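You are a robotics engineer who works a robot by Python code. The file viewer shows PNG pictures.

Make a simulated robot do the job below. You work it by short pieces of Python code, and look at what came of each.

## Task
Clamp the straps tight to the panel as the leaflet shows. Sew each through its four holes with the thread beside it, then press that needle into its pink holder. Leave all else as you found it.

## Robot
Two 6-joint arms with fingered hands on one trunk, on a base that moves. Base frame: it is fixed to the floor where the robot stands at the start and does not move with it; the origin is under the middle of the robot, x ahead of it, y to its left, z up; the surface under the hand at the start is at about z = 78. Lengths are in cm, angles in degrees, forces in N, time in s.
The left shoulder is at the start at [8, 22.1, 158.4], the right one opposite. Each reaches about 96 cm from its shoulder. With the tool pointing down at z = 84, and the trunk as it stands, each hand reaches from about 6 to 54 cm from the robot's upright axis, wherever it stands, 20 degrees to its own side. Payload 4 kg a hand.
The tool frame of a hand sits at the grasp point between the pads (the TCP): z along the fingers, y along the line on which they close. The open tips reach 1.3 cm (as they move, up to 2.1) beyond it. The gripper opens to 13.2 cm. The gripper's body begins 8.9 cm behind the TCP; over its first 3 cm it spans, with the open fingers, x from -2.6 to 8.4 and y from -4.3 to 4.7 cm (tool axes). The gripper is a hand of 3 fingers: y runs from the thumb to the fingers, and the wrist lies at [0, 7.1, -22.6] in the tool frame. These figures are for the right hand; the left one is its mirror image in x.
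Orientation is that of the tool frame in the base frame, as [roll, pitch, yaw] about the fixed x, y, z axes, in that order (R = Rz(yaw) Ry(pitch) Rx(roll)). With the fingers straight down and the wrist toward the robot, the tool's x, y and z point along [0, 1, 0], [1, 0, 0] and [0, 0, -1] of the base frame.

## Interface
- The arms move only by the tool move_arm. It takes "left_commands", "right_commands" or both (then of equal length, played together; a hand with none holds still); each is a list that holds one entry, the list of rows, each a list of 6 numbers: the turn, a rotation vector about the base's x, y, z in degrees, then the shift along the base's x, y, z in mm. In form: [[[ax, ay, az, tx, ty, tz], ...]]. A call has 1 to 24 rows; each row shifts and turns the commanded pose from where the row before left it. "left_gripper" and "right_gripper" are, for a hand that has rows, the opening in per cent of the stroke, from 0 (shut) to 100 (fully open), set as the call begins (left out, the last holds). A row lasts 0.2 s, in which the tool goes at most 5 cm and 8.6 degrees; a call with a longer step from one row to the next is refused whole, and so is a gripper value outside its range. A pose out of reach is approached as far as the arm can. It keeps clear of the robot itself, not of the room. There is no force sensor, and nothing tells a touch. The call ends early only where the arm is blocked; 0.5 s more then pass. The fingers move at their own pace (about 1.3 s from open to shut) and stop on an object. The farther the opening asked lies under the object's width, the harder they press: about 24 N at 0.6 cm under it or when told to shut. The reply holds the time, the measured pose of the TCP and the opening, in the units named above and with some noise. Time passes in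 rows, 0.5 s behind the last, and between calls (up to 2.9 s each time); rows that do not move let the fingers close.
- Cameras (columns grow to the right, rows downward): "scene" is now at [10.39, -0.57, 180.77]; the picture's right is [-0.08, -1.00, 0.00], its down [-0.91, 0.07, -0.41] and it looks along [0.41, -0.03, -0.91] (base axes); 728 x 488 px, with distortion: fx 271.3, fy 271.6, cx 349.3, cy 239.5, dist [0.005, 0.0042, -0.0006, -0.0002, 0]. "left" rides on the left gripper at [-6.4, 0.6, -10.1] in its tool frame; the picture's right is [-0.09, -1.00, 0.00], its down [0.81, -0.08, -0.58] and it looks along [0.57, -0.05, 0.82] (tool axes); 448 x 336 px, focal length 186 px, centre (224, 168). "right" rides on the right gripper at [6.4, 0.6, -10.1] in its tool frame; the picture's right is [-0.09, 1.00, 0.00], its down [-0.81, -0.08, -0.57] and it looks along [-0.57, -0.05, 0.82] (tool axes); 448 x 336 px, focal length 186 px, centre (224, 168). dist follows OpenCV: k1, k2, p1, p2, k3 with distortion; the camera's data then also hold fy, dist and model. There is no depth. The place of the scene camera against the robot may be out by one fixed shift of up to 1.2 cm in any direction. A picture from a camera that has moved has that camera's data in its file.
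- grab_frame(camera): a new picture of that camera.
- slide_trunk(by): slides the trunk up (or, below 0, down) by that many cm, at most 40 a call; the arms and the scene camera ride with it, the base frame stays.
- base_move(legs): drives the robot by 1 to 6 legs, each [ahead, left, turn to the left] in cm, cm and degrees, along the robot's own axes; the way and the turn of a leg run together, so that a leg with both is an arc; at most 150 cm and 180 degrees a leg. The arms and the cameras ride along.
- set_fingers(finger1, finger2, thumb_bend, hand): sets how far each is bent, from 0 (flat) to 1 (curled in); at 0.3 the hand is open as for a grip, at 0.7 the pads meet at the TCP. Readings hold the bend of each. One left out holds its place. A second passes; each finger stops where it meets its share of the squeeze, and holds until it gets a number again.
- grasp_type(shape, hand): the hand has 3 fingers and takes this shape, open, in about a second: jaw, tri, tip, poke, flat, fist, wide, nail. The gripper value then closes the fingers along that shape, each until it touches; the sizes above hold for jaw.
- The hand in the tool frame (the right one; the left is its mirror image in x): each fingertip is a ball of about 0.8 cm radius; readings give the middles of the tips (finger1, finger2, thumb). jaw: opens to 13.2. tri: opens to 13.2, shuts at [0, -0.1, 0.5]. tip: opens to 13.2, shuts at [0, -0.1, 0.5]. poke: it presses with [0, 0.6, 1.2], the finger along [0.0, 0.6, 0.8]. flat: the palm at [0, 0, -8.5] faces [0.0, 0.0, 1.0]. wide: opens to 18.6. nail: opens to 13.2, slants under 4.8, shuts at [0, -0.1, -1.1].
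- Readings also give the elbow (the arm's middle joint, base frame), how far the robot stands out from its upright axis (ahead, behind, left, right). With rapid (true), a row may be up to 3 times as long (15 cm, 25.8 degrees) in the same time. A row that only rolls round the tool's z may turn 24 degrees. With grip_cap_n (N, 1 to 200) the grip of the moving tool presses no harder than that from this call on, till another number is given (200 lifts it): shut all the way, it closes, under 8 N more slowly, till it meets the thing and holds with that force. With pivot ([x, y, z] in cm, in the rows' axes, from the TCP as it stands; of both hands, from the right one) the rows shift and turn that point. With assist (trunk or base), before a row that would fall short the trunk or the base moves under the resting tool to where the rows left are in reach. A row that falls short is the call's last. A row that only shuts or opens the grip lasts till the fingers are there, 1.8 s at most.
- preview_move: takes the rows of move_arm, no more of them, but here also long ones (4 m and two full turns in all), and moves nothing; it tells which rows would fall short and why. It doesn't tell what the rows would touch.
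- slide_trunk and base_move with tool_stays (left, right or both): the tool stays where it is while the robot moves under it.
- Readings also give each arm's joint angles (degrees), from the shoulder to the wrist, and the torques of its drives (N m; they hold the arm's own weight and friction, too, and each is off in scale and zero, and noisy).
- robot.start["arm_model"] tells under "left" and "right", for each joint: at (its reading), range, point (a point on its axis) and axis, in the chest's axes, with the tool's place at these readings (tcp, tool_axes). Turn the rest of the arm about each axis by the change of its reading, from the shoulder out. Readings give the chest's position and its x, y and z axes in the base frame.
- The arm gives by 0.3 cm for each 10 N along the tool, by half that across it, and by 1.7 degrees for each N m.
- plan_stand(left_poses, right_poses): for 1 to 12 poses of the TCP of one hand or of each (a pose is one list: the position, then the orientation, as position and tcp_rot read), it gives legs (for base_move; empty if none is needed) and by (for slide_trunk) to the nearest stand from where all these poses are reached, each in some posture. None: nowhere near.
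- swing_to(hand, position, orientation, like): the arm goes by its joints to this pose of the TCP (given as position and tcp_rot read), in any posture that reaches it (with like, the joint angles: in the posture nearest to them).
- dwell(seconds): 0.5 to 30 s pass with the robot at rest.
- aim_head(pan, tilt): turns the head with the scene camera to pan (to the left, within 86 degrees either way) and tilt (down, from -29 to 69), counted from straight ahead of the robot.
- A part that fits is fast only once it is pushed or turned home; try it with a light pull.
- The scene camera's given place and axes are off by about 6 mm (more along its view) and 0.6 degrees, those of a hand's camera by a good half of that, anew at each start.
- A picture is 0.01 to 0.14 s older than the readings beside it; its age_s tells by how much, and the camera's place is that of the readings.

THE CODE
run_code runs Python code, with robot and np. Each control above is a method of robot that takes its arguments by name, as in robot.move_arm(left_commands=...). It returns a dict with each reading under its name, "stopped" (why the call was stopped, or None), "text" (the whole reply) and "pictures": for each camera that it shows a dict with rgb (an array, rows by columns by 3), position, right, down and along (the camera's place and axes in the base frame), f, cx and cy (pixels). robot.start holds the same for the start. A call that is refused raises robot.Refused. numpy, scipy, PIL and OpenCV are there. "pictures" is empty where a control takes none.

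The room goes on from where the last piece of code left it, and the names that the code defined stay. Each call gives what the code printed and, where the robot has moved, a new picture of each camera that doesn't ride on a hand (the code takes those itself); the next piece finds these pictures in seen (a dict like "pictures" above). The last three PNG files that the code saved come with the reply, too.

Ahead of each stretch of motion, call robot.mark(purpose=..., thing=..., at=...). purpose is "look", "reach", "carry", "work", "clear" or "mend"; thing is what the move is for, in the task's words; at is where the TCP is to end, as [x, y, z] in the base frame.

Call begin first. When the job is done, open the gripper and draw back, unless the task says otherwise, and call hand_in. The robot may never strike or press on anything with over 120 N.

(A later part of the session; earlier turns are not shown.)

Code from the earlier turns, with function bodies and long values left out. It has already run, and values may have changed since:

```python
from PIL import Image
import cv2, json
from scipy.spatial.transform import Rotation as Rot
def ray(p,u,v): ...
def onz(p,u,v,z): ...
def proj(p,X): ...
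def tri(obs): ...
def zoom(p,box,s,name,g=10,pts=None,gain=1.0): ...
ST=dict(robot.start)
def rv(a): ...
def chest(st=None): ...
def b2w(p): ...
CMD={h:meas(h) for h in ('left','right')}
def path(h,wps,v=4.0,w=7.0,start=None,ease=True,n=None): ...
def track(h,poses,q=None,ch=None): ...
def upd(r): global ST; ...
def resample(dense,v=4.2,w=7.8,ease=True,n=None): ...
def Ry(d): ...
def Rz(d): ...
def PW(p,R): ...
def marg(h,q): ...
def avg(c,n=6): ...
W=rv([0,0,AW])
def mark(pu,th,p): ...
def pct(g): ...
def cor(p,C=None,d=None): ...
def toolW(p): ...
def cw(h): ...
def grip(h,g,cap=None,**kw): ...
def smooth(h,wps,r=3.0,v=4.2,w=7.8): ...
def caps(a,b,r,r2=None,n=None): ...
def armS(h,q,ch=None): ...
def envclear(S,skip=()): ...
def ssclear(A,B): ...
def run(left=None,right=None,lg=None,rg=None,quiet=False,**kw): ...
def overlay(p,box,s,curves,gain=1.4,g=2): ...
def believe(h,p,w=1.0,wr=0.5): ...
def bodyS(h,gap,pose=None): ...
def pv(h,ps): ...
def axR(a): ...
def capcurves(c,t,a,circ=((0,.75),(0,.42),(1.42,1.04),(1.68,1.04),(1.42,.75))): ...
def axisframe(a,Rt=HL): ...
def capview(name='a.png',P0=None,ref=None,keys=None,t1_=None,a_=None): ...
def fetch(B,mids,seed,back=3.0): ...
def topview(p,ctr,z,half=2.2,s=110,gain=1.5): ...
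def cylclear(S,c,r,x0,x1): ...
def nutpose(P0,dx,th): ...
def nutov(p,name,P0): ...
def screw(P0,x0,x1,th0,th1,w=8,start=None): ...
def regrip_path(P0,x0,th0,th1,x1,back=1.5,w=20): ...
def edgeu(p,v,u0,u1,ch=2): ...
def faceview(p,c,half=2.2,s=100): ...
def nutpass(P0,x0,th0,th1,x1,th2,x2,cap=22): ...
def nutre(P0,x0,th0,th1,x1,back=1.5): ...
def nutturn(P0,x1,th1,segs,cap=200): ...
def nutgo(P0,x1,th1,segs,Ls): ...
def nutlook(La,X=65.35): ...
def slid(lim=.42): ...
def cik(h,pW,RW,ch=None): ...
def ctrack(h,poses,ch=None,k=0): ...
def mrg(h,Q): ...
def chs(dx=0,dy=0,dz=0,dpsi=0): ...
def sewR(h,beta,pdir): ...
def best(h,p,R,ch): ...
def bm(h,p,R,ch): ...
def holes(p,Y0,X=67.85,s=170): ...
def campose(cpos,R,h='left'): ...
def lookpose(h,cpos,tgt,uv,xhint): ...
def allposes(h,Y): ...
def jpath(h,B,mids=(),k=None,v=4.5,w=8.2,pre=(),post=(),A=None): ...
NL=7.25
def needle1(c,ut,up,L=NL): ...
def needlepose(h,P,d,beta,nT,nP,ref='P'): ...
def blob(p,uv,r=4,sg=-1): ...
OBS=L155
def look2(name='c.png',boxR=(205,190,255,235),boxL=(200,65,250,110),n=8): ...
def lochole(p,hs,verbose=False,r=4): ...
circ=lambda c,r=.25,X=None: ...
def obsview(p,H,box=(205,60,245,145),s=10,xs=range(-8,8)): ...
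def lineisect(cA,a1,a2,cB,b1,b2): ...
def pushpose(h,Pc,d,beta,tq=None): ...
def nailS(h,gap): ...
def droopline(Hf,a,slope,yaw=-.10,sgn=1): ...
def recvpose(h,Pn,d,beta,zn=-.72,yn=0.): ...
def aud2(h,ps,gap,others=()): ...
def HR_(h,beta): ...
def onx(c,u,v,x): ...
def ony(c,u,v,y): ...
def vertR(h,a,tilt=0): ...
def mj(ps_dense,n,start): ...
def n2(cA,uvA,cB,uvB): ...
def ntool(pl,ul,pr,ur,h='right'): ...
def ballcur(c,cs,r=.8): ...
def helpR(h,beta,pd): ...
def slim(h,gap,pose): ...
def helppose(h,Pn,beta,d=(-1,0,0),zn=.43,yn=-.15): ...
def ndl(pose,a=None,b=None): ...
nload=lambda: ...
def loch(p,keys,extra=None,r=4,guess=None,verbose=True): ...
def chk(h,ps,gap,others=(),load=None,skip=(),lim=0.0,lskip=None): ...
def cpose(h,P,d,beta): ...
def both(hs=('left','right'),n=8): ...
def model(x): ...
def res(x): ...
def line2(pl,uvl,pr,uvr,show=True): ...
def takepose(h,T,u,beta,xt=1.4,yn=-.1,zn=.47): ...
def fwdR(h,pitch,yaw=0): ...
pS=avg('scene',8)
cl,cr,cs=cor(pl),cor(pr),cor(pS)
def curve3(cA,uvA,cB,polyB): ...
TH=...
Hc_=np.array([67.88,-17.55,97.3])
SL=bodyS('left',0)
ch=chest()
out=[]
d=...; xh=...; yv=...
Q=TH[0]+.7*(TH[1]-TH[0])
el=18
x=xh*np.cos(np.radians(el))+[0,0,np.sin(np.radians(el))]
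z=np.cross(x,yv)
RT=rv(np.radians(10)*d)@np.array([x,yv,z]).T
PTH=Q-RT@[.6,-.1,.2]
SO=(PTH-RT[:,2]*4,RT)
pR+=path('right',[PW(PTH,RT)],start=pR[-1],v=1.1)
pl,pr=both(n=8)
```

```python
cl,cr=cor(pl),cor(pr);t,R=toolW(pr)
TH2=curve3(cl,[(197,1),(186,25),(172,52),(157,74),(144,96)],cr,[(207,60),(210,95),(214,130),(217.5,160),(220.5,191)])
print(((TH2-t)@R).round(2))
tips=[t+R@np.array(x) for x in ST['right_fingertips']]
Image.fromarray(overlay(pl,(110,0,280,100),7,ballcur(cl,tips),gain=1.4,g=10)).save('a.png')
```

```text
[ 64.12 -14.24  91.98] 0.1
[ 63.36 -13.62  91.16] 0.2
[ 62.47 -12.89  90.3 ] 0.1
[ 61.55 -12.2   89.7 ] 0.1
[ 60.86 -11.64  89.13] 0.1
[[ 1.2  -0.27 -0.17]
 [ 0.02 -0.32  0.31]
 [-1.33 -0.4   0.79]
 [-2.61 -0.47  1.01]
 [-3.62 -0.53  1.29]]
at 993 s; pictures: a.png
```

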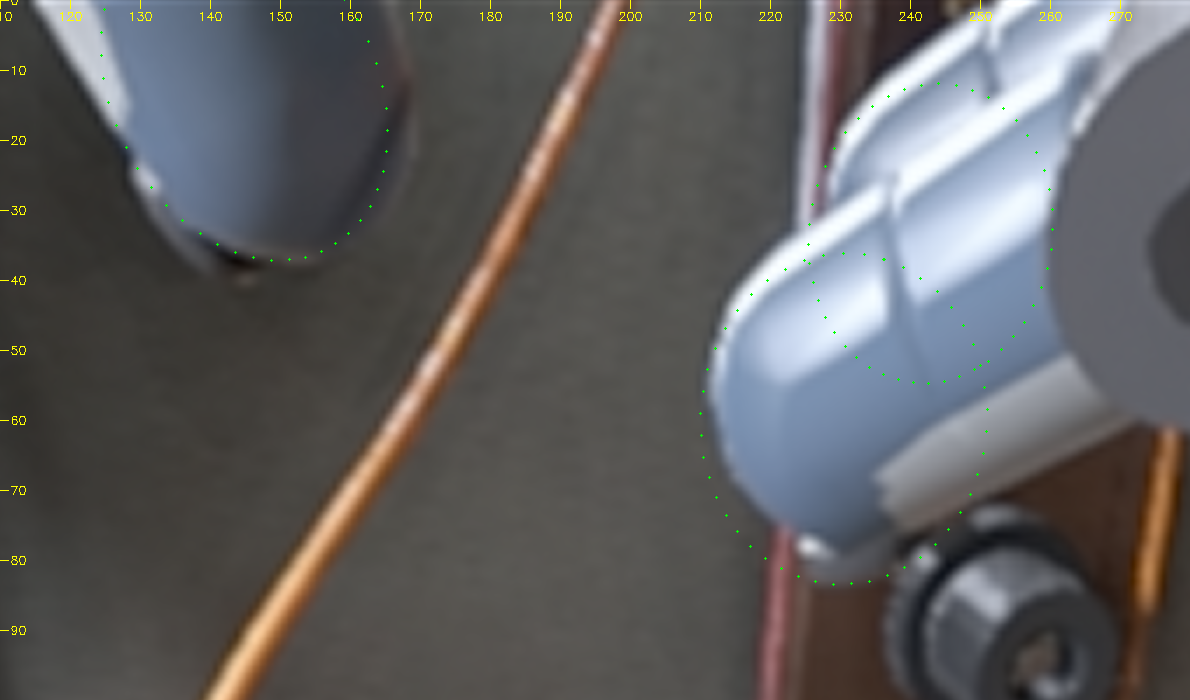

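```python
grip('right',0,cap=7)
pl,pr=both(n=8)
zoom(pl,(100,0,280,180),5,'a.png',10,gain=1.5);zoom(pr,(170,80,280,210),7,'b.png',10,gain=1.4)
```

```text
t 997.4 gap 0.0 [[1.2, 0.41, 0.57], [-1.18, 0.33, 0.73], [-0.04, -0.52, 0.6]] [0.71, 0.71, 0.7]
at 998 s; pictures: scene, a.png, b.png
```

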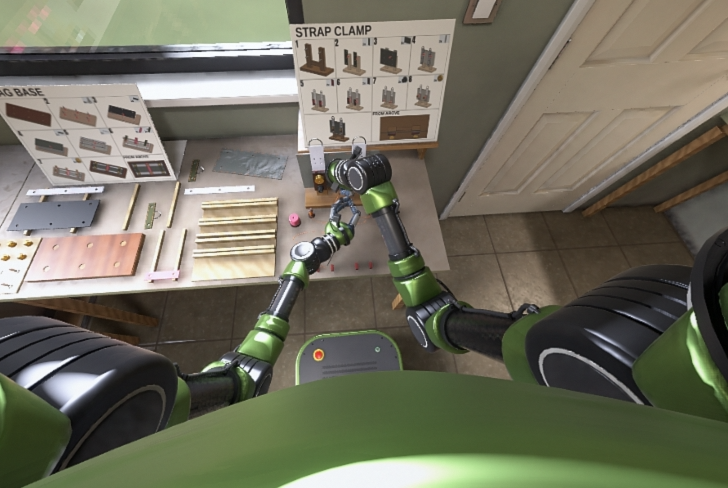

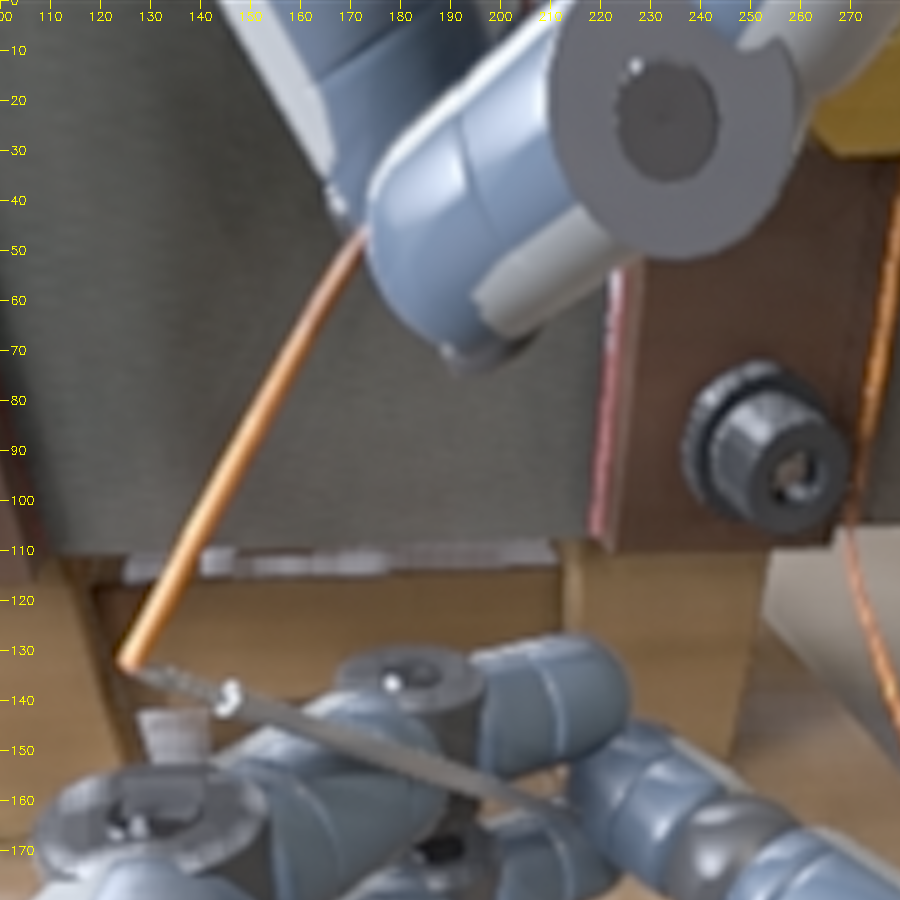

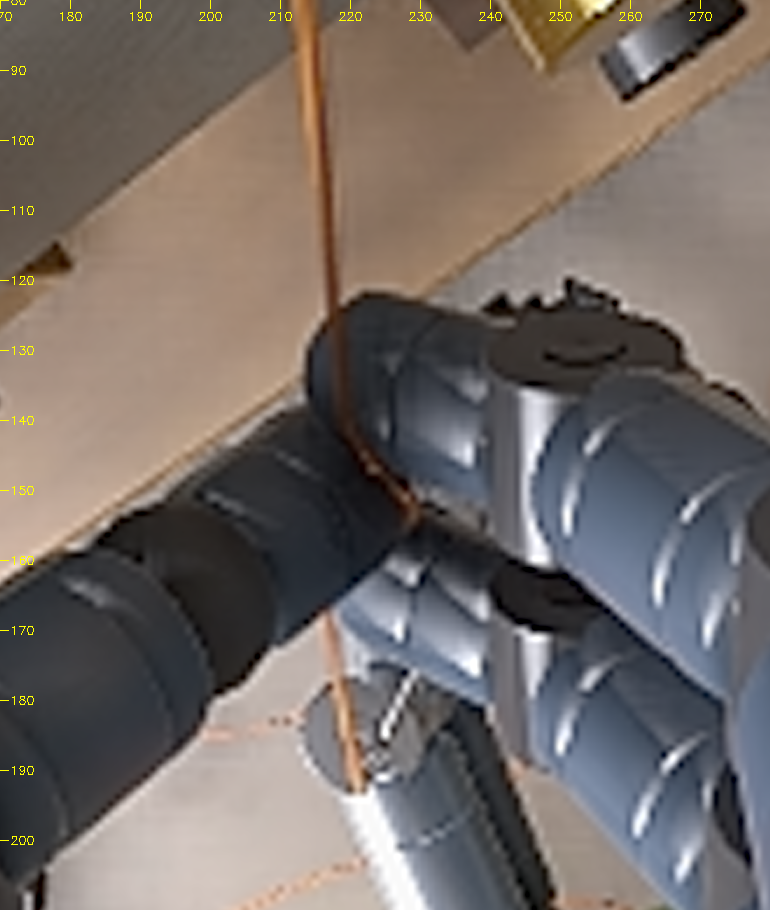

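```python
def topR(h,yaw): return Rz(yaw)@HR_(h,0)
R1=topR('right',30);print(R1.round(2))
A=cw('right');Rm=rv(.35*Rot.from_matrix(R1@A[1].T).as_rotvec())@A[1]
d1=smooth('right',[((61.6,-13.6,99.3),Rm),((55,-24,98),R1),((54,-29.6,92.5),R1)],r=3.5,v=.1,w=.3)
pR=mj(d1,22,CMD['right'])
d2=resample([pR[-1]]+[PW(p,R1) for p in ((54,-29.2,90.3),(54,-27,87.3),(54,-22.5,83.2),(54,-19,81),(54,-16.5,80.2))],v=.1)
pR2=mj(d2,17,pR[-1])
OB=(np.array([63.6,-12.1,109.6]),cw('left')[1]);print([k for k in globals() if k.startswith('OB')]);RO=toolW(OBS)[1];print(RO.round(2),toolW(OBS)[0])
LW=(np.array([57,-5,100]),RO)
pL=[CMD['left']]*7+jpath('left',LW,mids=[(.25,(58.5,-11.5,85)),(.6,(55.5,-6.5,92))],v=2.5,w=7.5)
print(len(pL),len(pR));chk('right',pR+pR2,0);chk('left',pL,3)
def wp(P): return b2w(P[0]),W.T@P[1]
def pairclear(pL,pR,gl,gr):
    n=max(len(pL),len(pR));pL=pL+[pL[-1]]*(n-len(pL));pR=pR+[pR[-1]]*(n-len(pR));QL=track('left',pL)[0];QR=track('right',pR)[0]
    return [round(float(ssclear(np.vstack([slim('left',gl,wp(a)),armS('left',ql)]),np.vstack([slim('right',gr,wp(b)),armS('right',qr)]))),1) for a,b,ql,qr in zip(pL,pR,QL,QR)]
print(pairclear(pL,pR,3,0))
print([round(float(ssclear(slim('left',3,wp(a)),np.array(caps(wp(b)[0]-[0,0,4.5],wp(b)[0]-[0,0,11.8],.15)))),1) for a,b in zip(pL+[pL[-1]]*9,pR)])
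print(best('right',np.array([54,-21.5,77.7]),topR('right',90),ch),best('right',np.array([54,-21.5,77.7]),topR('right',150),ch))
```

```text
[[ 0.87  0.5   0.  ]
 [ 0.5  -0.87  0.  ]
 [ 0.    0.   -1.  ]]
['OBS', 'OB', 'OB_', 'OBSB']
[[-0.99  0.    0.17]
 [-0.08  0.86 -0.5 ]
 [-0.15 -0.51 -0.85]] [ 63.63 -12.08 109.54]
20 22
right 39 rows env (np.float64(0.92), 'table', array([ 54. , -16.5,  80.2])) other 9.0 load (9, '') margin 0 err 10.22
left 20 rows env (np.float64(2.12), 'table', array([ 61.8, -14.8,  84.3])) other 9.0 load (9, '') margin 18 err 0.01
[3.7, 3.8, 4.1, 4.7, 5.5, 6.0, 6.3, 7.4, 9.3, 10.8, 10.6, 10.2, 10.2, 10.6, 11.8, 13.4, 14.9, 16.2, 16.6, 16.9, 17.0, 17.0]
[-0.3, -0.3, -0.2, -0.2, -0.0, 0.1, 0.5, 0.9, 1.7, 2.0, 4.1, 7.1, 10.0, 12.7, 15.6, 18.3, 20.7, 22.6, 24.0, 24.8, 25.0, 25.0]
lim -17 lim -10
at 998 s; pictures: none, as the robot has not moved
```

```python
for p in ((54,-21.5,77.7),(54,-29,92),(60,-14,99),(50,-14,77.7)):
    print(p)
    for yw in range(-180,180,30):
        s=cik('right',np.array(p),topR('right',yw),ch);print('  ',yw,s[0].round(0).astype(int).tolist(),int(marg('right',s[0])),int(marg('right',s[1])))
```

```text
(54, -21.5, 77.7)
   -180 [-25, 11, 85, -39, -112, -73] 3 3
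   -150 [-26, 6, 92, -40, -94, -97] 20 20
   -120 [-25, 1, 98, -33, -76, -123] 39 17
   -90 [-20, -3, 102, -15, -62, -156] 15 0
   -60 [-15, -3, 103, 11, -60, 163] 8 -5
   -30 [-10, 0, 99, 31, -73, 128] 42 14
   0 [-8, 5, 93, 40, -91, 102] 24 23
   30 [-8, 10, 86, 39, -109, 78] 6 6
   60 [-11, 15, 80, 31, -123, 52] -8 -8
   90 [-14, 18, 76, 13, -132, 21] -17 -17
   120 [-19, 18, 75, -9, -133, -14] -18 -18
   150 [-23, 16, 79, -28, -125, -47] -10 -10
(54, -29, 92)
   -180 [-16, 12, 109, -48, -124, -99] -8 -8
   -150 [-17, 7, 116, -41, -107, -121] 8 8
   -120 [-14, 2, 121, -27, -92, -144] 22 11
   -90 [-9, 0, 124, -6, -84, -172] 0 -9
   -60 [-3, 1, 123, 17, -87, 158] 13 0
   -30 [2, 4, 119, 35, -99, 132] 16 16
   0 [3, 9, 112, 45, -115, 110] 0 0
   30 [1, 14, 106, 48, -132, 89] -16 -16
   60 [-2, 18, 100, 40, -147, 61] -32 -32
   90 [-6, 20, 98, 11, -157, 15] -42 -42
   120 [-10, 19, 99, -28, -154, -40] -38 -38
   150 [-14, 16, 103, -46, -140, -76] -25 -25
(60, -14, 99)
   -180 [-30, 33, 89, -50, -133, -91] -17 -17
   -150 [-31, 28, 98, -47, -117, -114] -2 -2
   -120 [-30, 23, 105, -35, -103, -136] 11 11
   -90 [-27, 20, 110, -17, -93, -159] 12 1
   -60 [-22, 19, 112, 5, -91, 175] -2 -11
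   -30 [-18, 21, 109, 25, -97, 149] 18 9
   0 [-15, 25, 102, 41, -109, 126] 6 6
   30 [-15, 30, 94, 49, -124, 104] -8 -8
   60 [-17, 34, 86, 47, -140, 80] -24 -24
   90 [-20, 38, 81, 31, -153, 44] -38 -38
   120 [-24, 38, 79, -9, -157, -13] -42 -42
   150 [-27, 36, 83, -40, -148, -61] -33 -33
(50, -14, 77.7)
   -180 [-36, 12, 84, -36, -118, -64] -2 -2
   -150 [-38, 7, 91, -41, -101, -88] 13 13
   -120 [-37, 1, 97, -37, -83, -112] 31 21
   -90 [-34, -3, 102, -24, -66, -142] 29 7
   -60 [-28, -5, 104, 1, -59, 179] -6 -15
   -30 [-23, -3, 102, 25, -67, 140] 31 8
   0 [-19, 2, 97, 37, -84, 111] 31 21
   30 [-19, 7, 90, 41, -102, 87] 12 12
   60 [-21, 13, 84, 35, -119, 63] -3 -3
   90 [-24, 16, 78, 21, -130, 34] -15 -15
   120 [-28, 18, 77, -1, -134, -1] -19 -19
   150 [-33, 16, 79, -22, -130, -35] -14 -14
at 998 s; pictures: none, as the robot has not moved
```

```python
R1=Rz(-15)@Ry(-15)@HR_('right',0);R2=Rz(-8)@Ry(-5)@HR_('right',0)
Rm=rv(.35*Rot.from_matrix(R1@A[1].T).as_rotvec())@A[1]
d1=smooth('right',[((61.6,-13.6,99.3),Rm),((53,-18,98),R1),((47,-18.4,92.3),R1)],r=3.5,v=.1,w=.3)
pR=mj(d1,22,CMD['right'])
d2=resample([pR[-1]]+[PW(p,R) for p,R in (((47.2,-18.4,90.2),R1),((50,-18.4,87),R1),((54,-18.4,83),R2),((56.5,-18.3,81),R2),((58,-18.2,80.3),R2))],v=.1)
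pR2=mj(d2,17,pR[-1])
LW=(np.array([58,-3,103]),RO)
pL=[CMD['left']]*6+jpath('left',LW,mids=[(.25,(59.5,-9.5,85.5)),(.6,(57,-4.5,93))],v=2.8,w=7.8)
print(len(pL),len(pR));chk('right',pR+pR2,0);chk('left',pL,3)
print(pairclear(pL,pR+pR2,3,0))
print([round(float(ssclear(slim('left',3,wp(a)),np.array(caps(wp(b)[0]-[0,0,4.5],wp(b)[0]-[0,0,11.8],.15)))),1) for a,b in zip(pL+[pL[-1]]*9,pR)])
```

```text
19 22
right 39 rows env (np.float64(-0.12), 'nutR', array([ 58. , -18.2,  80.3])) other 9.0 load (9, '') margin 15 err 0.01
left 19 rows env (np.float64(1.97), 'bobL', array([ 60. , -10.4,  85.1])) other 9.0 load (9, '') margin 14 err 0.01
[3.7, 3.8, 4.0, 4.5, 5.3, 5.6, 6.8, 8.7, 9.8, 9.1, 8.6, 7.8, 6.8, 6.9, 8.0, 9.6, 10.8, 12.2, 12.9, 13.1, 13.1, 13.2, 13.2, 13.2, 13.2, 13.3, 13.2, 12.8, 12.2, 11.6, 11.2, 11.1, 11.2, 11.5, 11.7, 11.8, 11.9, 11.9, 11.9]
[-0.3, -0.3, -0.2, -0.2, -0.1, 0.1, 0.7, 0.7, 1.3, 3.4, 5.9, 8.3, 10.3, 12.6, 14.8, 17.0, 19.2, 21.1, 22.2, 22.4, 22.5, 22.5]
at 998 s; pictures: none, as the robot has not moved
```

```python
mark('mend','right needle',(47,-18.4,92.3))
run(left=pL,right=pR,lg=pct(3),grip_cap_n=7)
pS=avg('scene',6);pl,pr=both(n=6);print(ST['right_fingertips'])
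zoom(pr,(120,0,330,200),5,'a.png',10,gain=1.3);zoom(pl,(0,0,448,336),2.4,'b.png',50,gain=1.2)
```

```text
t 1003.4
left W [ 58.    -2.78 103.13] err [-0.    0.22  0.13] rot err [-0.21 -0.13  0.1 ] gap 2.96 q [   6.1   13.2  115.3   74.5 -100.7  118. ]
right W [ 47.03 -18.32  92.4 ] err [0.03 0.08 0.1 ] rot err [ 0.    0.25 -0.15] gap 0.0 q [-22.1  -9.3 133.2  22.6 -87.4 129.1]
[[1.28, 0.27, 0.64], [-1.17, 0.37, 0.52], [0.0, -0.33, 0.25]]
at 1004 s; pictures: scene, a.png, b.png
```

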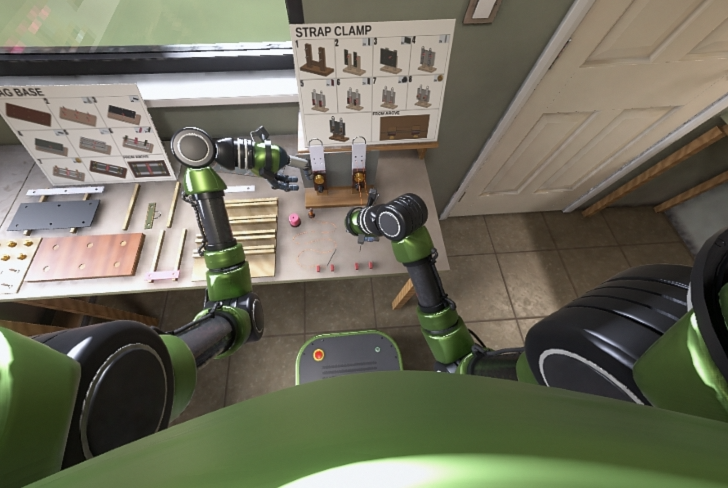

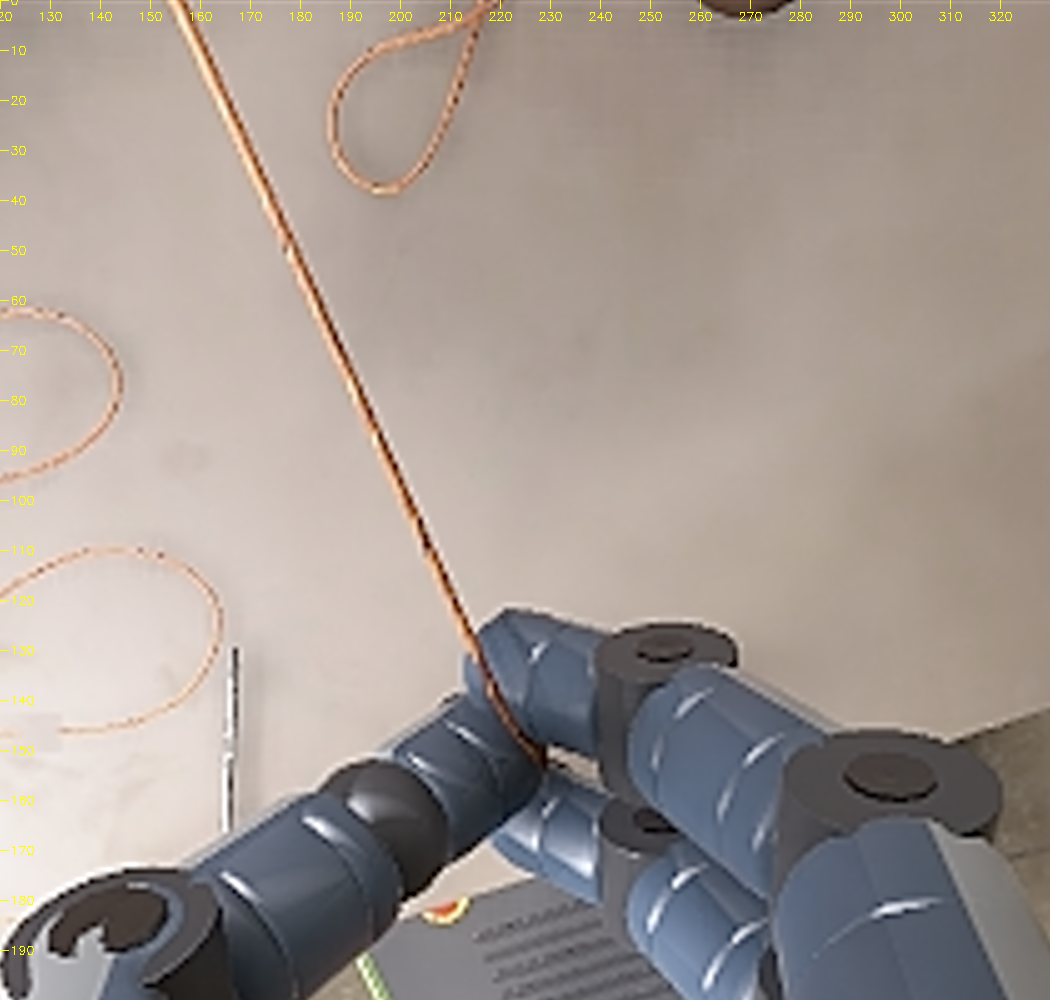

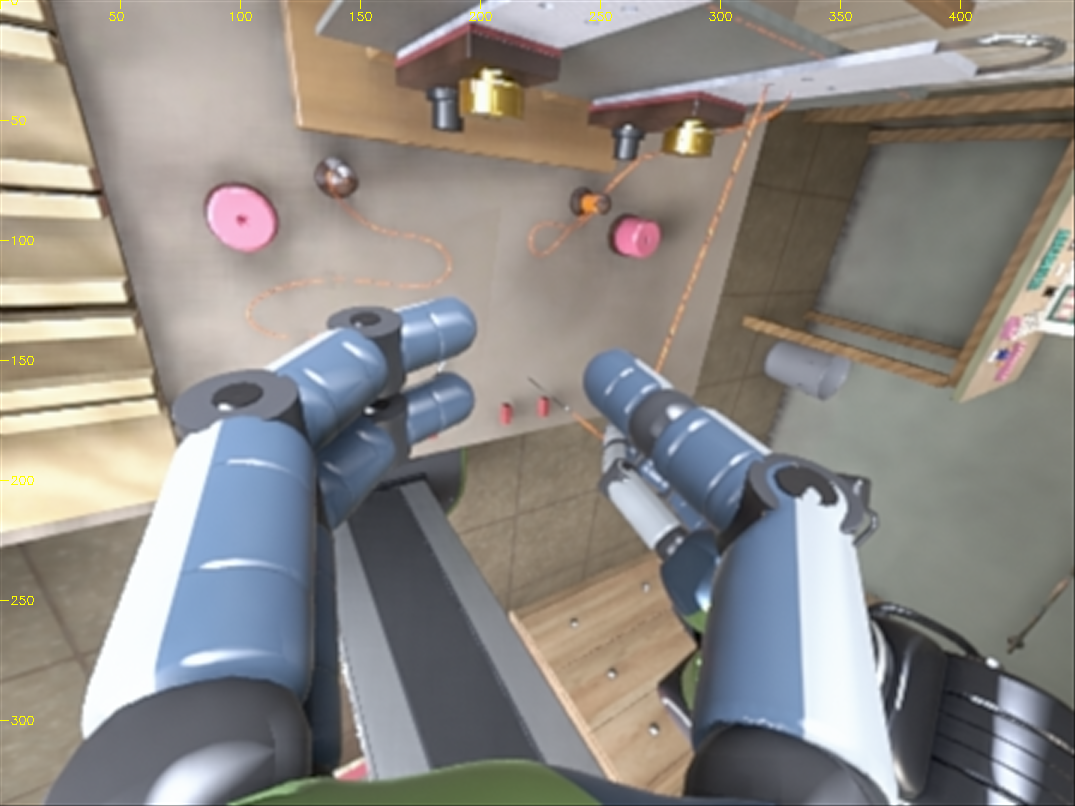

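```python
d2=resample([CMD['right']]+[PW(p,R1) for p in ((47.2,-18.4,90.2),(50,-18.4,87),(54,-18.4,83),(56.3,-18.3,81.1),(57.8,-18.2,80.4))],v=.1)
pR2=mj(d2,16,CMD['right']);assert chk('right',pR2,2)
mark('mend','right needle',(57.8,-18.2,80.4))
run(right=pR2)
pS=avg('scene',6);pl,pr=both(n=6)
zoom(pr,(120,60,330,280),4.5,'a.png',10,gain=1.3);zoom(pl,(170,60,300,190),8,'b.png',10,gain=1.2)
```

```text
right 16 rows env (np.float64(0.83), 'table', array([ 57.8, -18.2,  80.4])) other 9.0 load (9, '') margin 15 err 0.01
t 1007.3
right W [ 57.74 -18.13  80.35] err [-0.06  0.07 -0.05] rot err [-0.02 -0.15 -0.08] gap 0.0 q [-16.3   0.3 102.3  27.6 -70.  114.7]
at 1008 s; pictures: scene, a.png, b.png
```

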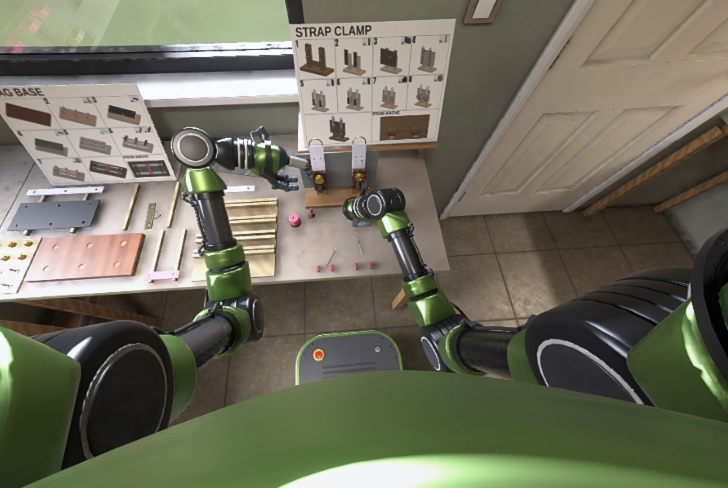

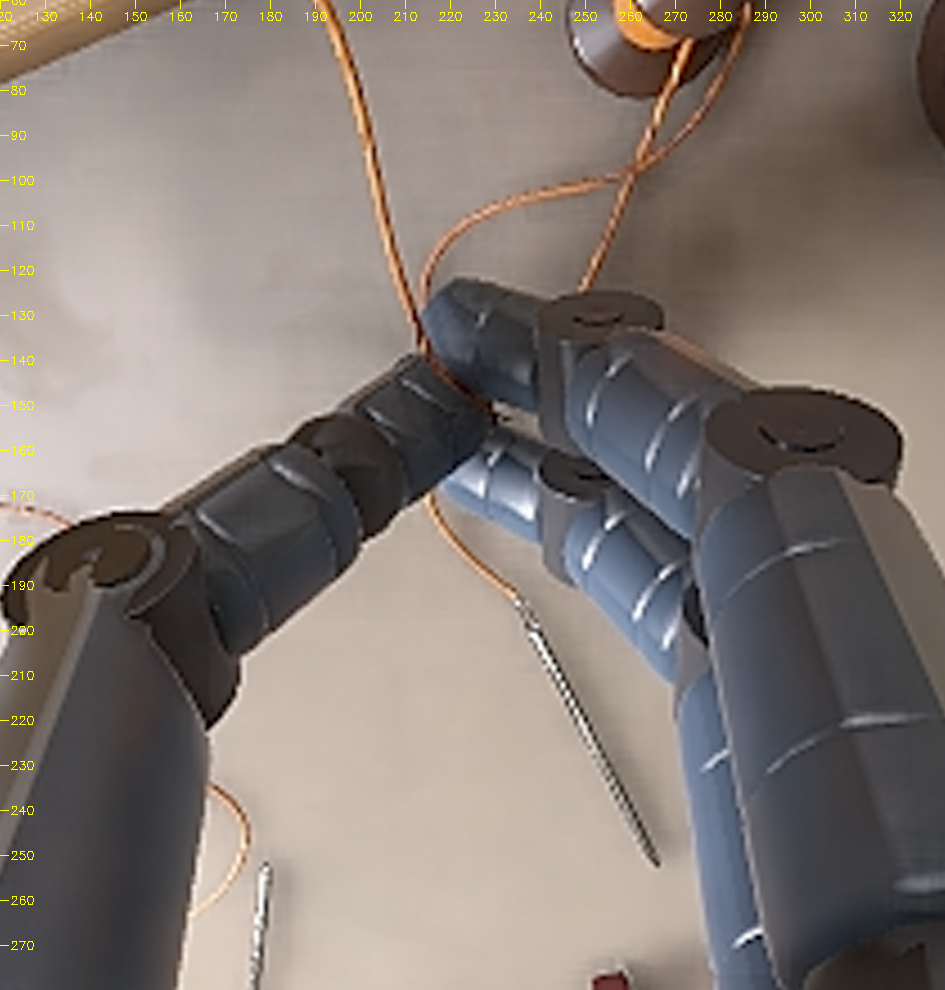

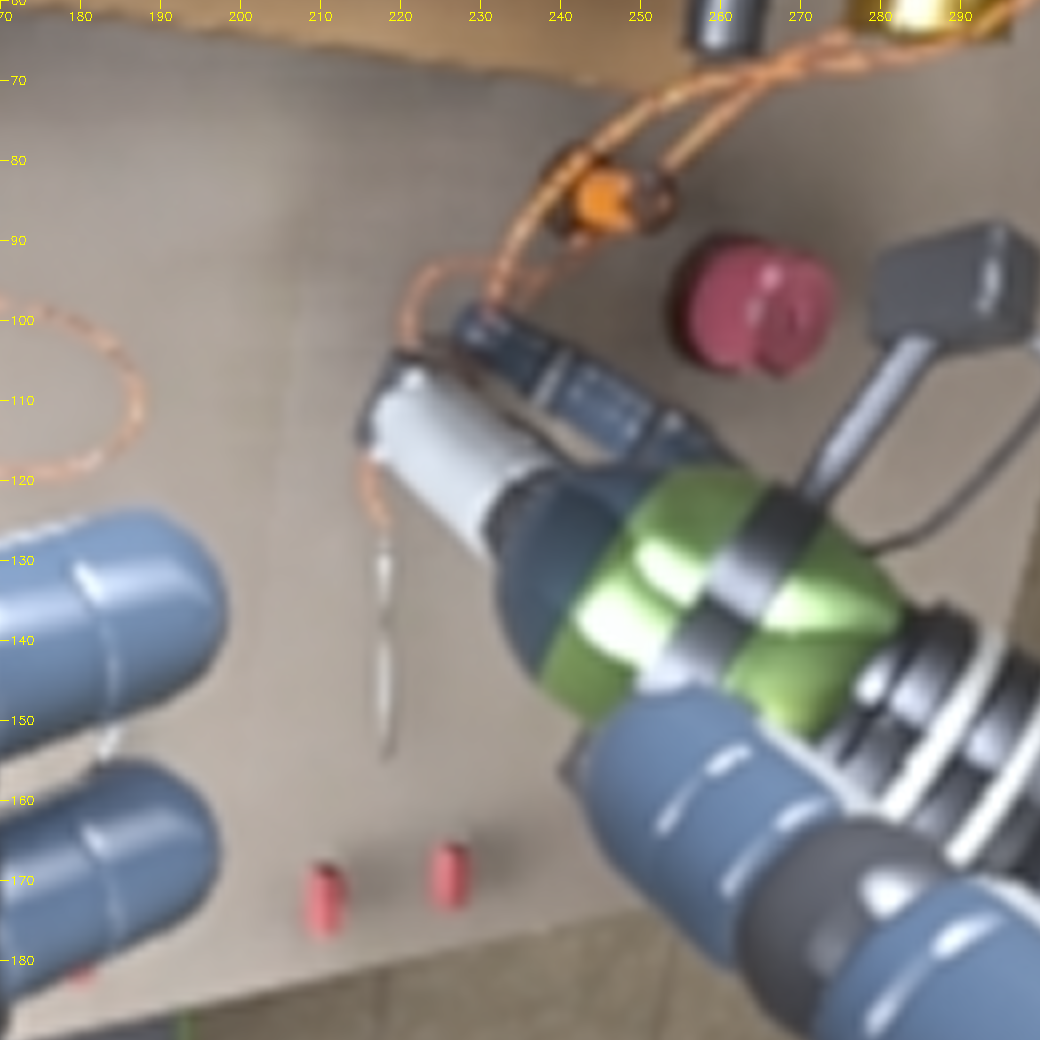

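```python
c=cor(pr);Tb,Pb=onz(c,235,193.5,78.115),onz(c,266.5,253,78.115);print(Tb,Pb,np.linalg.norm(Tb-Pb))
ub=(Tb-Pb)/np.linalg.norm(Tb-Pb);yw=np.degrees(np.arctan2(ub[1],ub[0]));print(yw)
mark('reach','right needle',Tb-1.5*ub)
grip('right',3.2,cap=20)
G0=(Tb-1.0*ub+[0,0,5],topR('right',yw))
ps=smooth('right',[(cw('right')[0]+[-.3,-.8,2.2],R1),G0],r=1.5,v=1.6);assert chk('right',ps,3.2)
run(right=ps)
print(envclear(slim('right',13.2,G0)))
r=upd(robot.grasp_type(shape='nail',hand='right'));print(r['t'],r['right_finger_gap'])
pr=avg('right',8);zoom(pr,(120,20,330,260),4.5,'a.png',10,gain=1.3)
```

```text
[ 53.48 -17.68  78.11] [ 46.33 -18.46  78.11] 7.191128400284207
6.172775429246686
t 1008.8 gap 3.11 [[1.12, 2.4, 0.43], [-1.17, 2.4, 0.49], [0.02, -2.47, 0.38]] [0.6, 0.6, 0.61]
right 6 rows env (np.float64(1.16), 'table', array([ 57.8, -18.3,  80.7])) other 9.0 load (9, '') margin 16 err 0.00
t 1010.5
right W [ 52.47 -17.75  83.09] err [-0.01  0.04 -0.03] rot err [-0.23 -0.09 -0.03] gap 3.14 q [-13.4   4.9 103.1  39.8 -98.3 107.5]
(np.float64(3.1745925142636473), 'holdR')
1011.4 13.21
at 1012 s; pictures: scene, a.png
```

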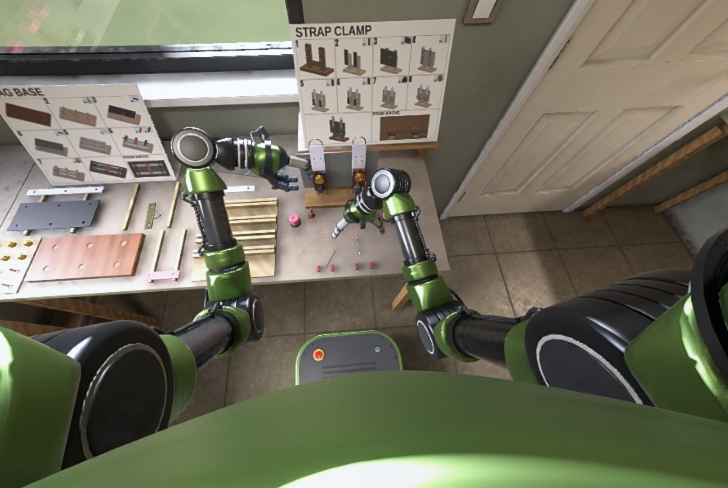

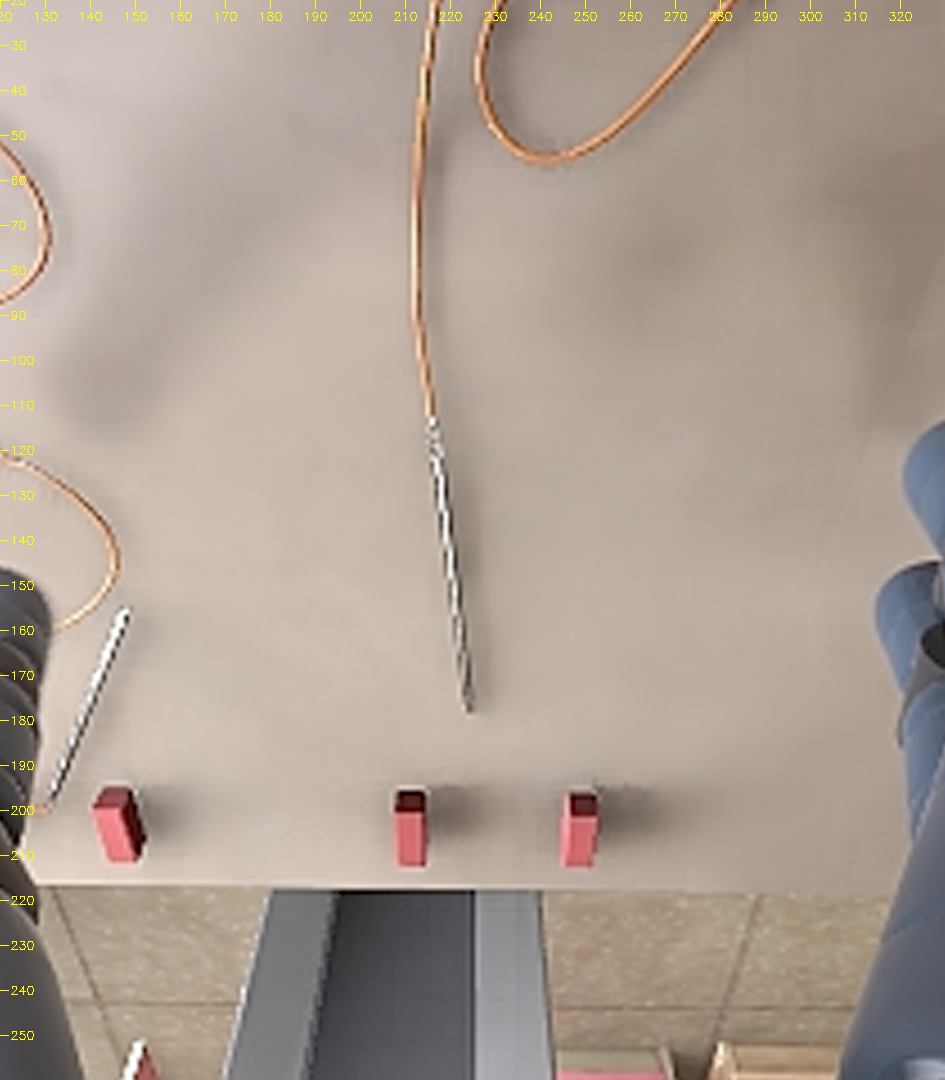

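```python
c=cor(pr);Tb,Pb=onz(c,216,112.5,78.115),onz(c,224.6,178.6,78.115);print(Tb,Pb,np.linalg.norm(Tb-Pb));believe('right',pr)
def pickpose(h,Tb,Pb,xt,Z):
    s=1 if h=='right' else -1;ub=Tb-Pb;ub[2]=0;ub/=np.linalg.norm(ub);x=s*ub;z=np.array([0,0,-1.]);R=np.array([x,np.cross(z,x),z]).T
    p=Tb-R@[s*xt,-.15,0];p[2]=Z;return p,R
G=pickpose('right',Tb,Pb,1.55,78.25)
ps=mj(path('right',[PW(*G)],v=.1),8,CMD['right'])
run(right=ps,rg=pct(1.5))
pr=avg('right',10);print(ST['right_fingertips']);zoom(pr,(185,115,265,225),9,'a.png',10,gain=1.3)
```

```text
[ 53.58 -17.23  78.11] [ 46.38 -18.07  78.11] 7.244374811957362
t 1018.3
right W [ 52.03 -17.48  78.32] err [-0.03  0.07  0.07] rot err [-0.22  0.15 -0.14] gap 1.42 q [-13.8   3.6  96.5  39.3 -92.5 102.6]
[[1.19, 1.49, -1.17], [-1.21, 1.55, -1.05], [-0.04, -1.63, -1.13]]
at 1018 s; pictures: scene, a.png
```

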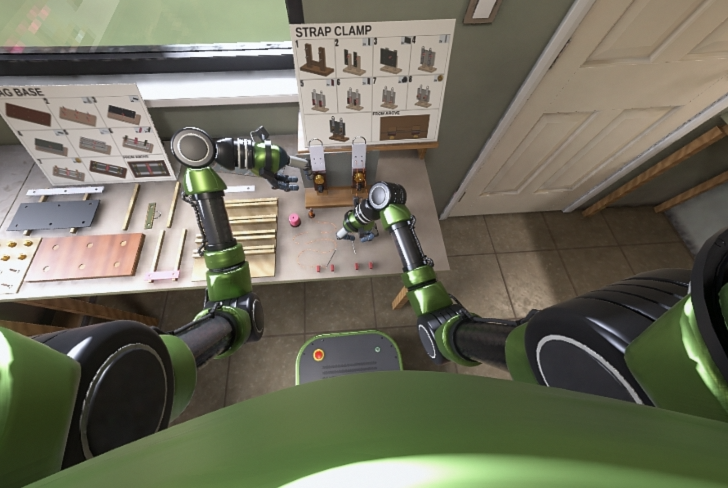

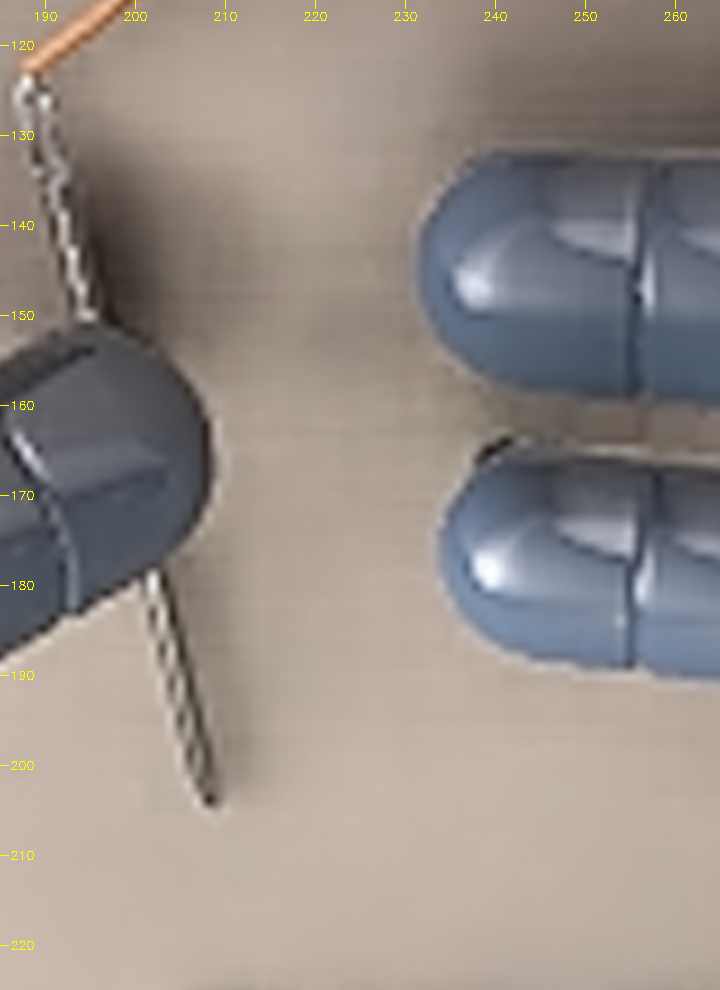

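```python
c=cor(pr);print(onz(c,188,123,78.115),onz(c,208.6,204.7,78.115))
p2=avg('right',6);zoom(p2,(140,60,280,225),6,'a.png',10,gain=1.3)
```

```text
[ 54.08 -15.43  78.11] [ 46.94 -16.48  78.11]
at 1021 s; pictures: a.png
```

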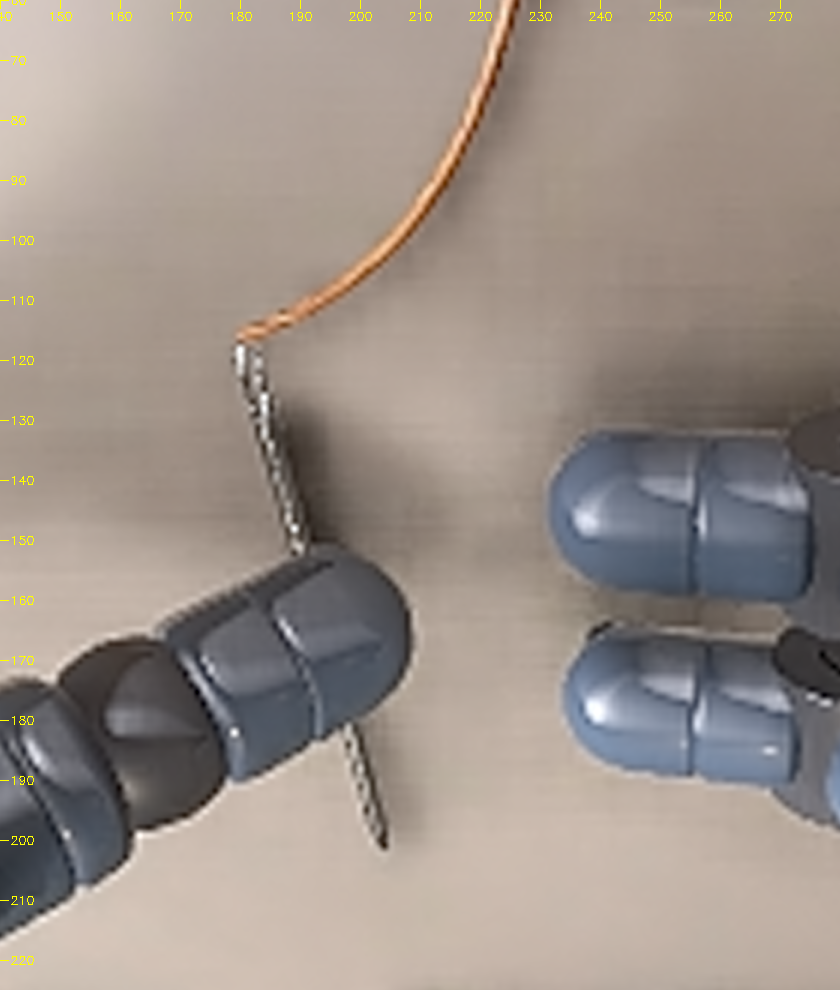

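```python
c=cor(p2);print(onz(c,181,117,78.115),onz(c,204,201.3,78.115))
p2=avg('right',3);zoom(p2,(140,60,280,225),5,'a.png',10,gain=1.3)
```

```text
[ 54.44 -15.02  78.11] [ 47.28 -16.11  78.11]
at 1024 s; pictures: a.png
```

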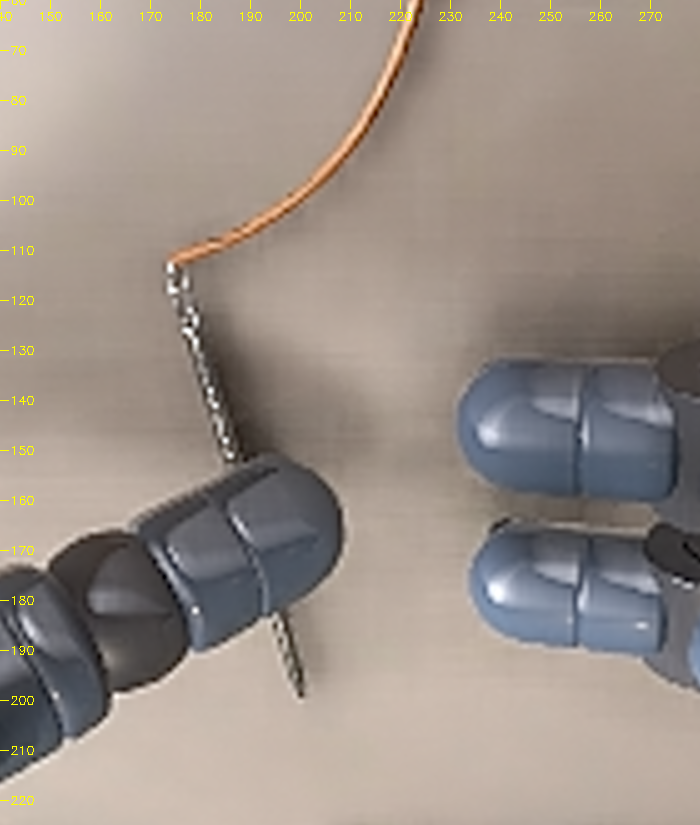

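```python
p2=avg('right',3);zoom(p2,(140,60,280,225),5,'a.png',10,gain=1.3)
```

```text
at 1025 s; pictures: a.png
```

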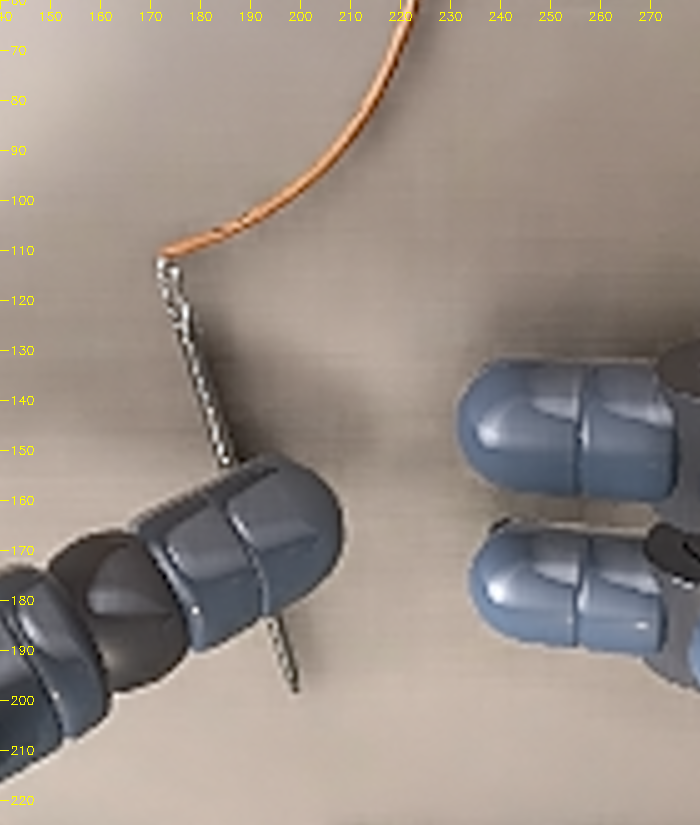

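```python
def findneedle(p,Tg,ug,rad=22,dbg=None):
    """needle on the bench: tail = end of the orange thread near the guess, direction by line contrast"""
    p['d']=np.zeros(6);c=cor(p);I=np.asarray(p['rgb'],np.float32);g=proj(c,Tg)
    o=(I[...,0]-I[...,2])/(I[...,0]+1);bg=cv2.medianBlur((o*255).clip(0,255).astype(np.uint8),15)/255.
    m=((o-np.maximum(bg,.1))>.16)&(I[...,0]>60)
    n,lab=cv2.connectedComponents(m.astype(np.uint8));V,U=np.nonzero(m);sz=np.bincount(lab.ravel())
    ok=sz[lab[V,U]]>12;V,U=V[ok],U[ok];Q=np.c_[U,V].astype(float);near=np.linalg.norm(Q-g,axis=1)<rad
    sc=[np.linalg.norm((Q[np.linalg.norm(Q-q,axis=1)<9]-q).mean(0)) for q in Q[near]];e=Q[near][np.argsort(sc)[-3:]].mean(0)
    T=onz(c,*e,78.1);G=I.mean(2);Cn=np.abs(G-cv2.medianBlur(G.astype(np.uint8),11))*(cv2.dilate(((I[...,2]-I[...,0])>0).astype(np.uint8),np.ones((5,5),np.uint8))==0) if False else np.abs(G-cv2.medianBlur(G.astype(np.uint8),11))
    a0=np.arctan2(ug[1],ug[0]);bst=(0,)
    for a in a0+np.radians(np.arange(-16,16.1,.5)):
        u=np.array([np.cos(a),np.sin(a),0]);nn=np.array([-u[1],u[0],0])
        for off in np.arange(-.16,.17,.04):
            q=proj(c,T+off*nn-np.outer(np.linspace(.3,7,60),u)).astype(np.float32);s=np.minimum(cv2.remap(Cn,q[:,:1].copy(),q[:,1:].copy(),cv2.INTER_LINEAR),45).mean()
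            if s>bst[0]:bst=(s,u,T+off*nn)
    s,u,T=bst;T=T-.05*u
    if dbg: zoom(p,(int(g[0])-50,int(g[1])-30,int(g[0])+70,int(g[1])+110),7,dbg,10,gain=1.3,pts=None);im=overlay(p,(int(g[0])-50,int(g[1])-30,int(g[0])+70,int(g[1])+110),7,[(proj(c,T-np.outer(np.linspace(0,NL,12),u)),(255,0,0))],gain=1.3,g=10);Image.fromarray(im).save(dbg)
    return T,u,s
p2=avg('right',2);print(findneedle(p2,np.array([55,-14.4,78.1]),np.array([1,.17,0]),dbg='a.png'))
```

```text
(array([ 54.89, -14.22,  78.1 ]), array([0.98, 0.2 , 0.  ]), np.float32(34.451023))
at 1028 s; pictures: a.png
```

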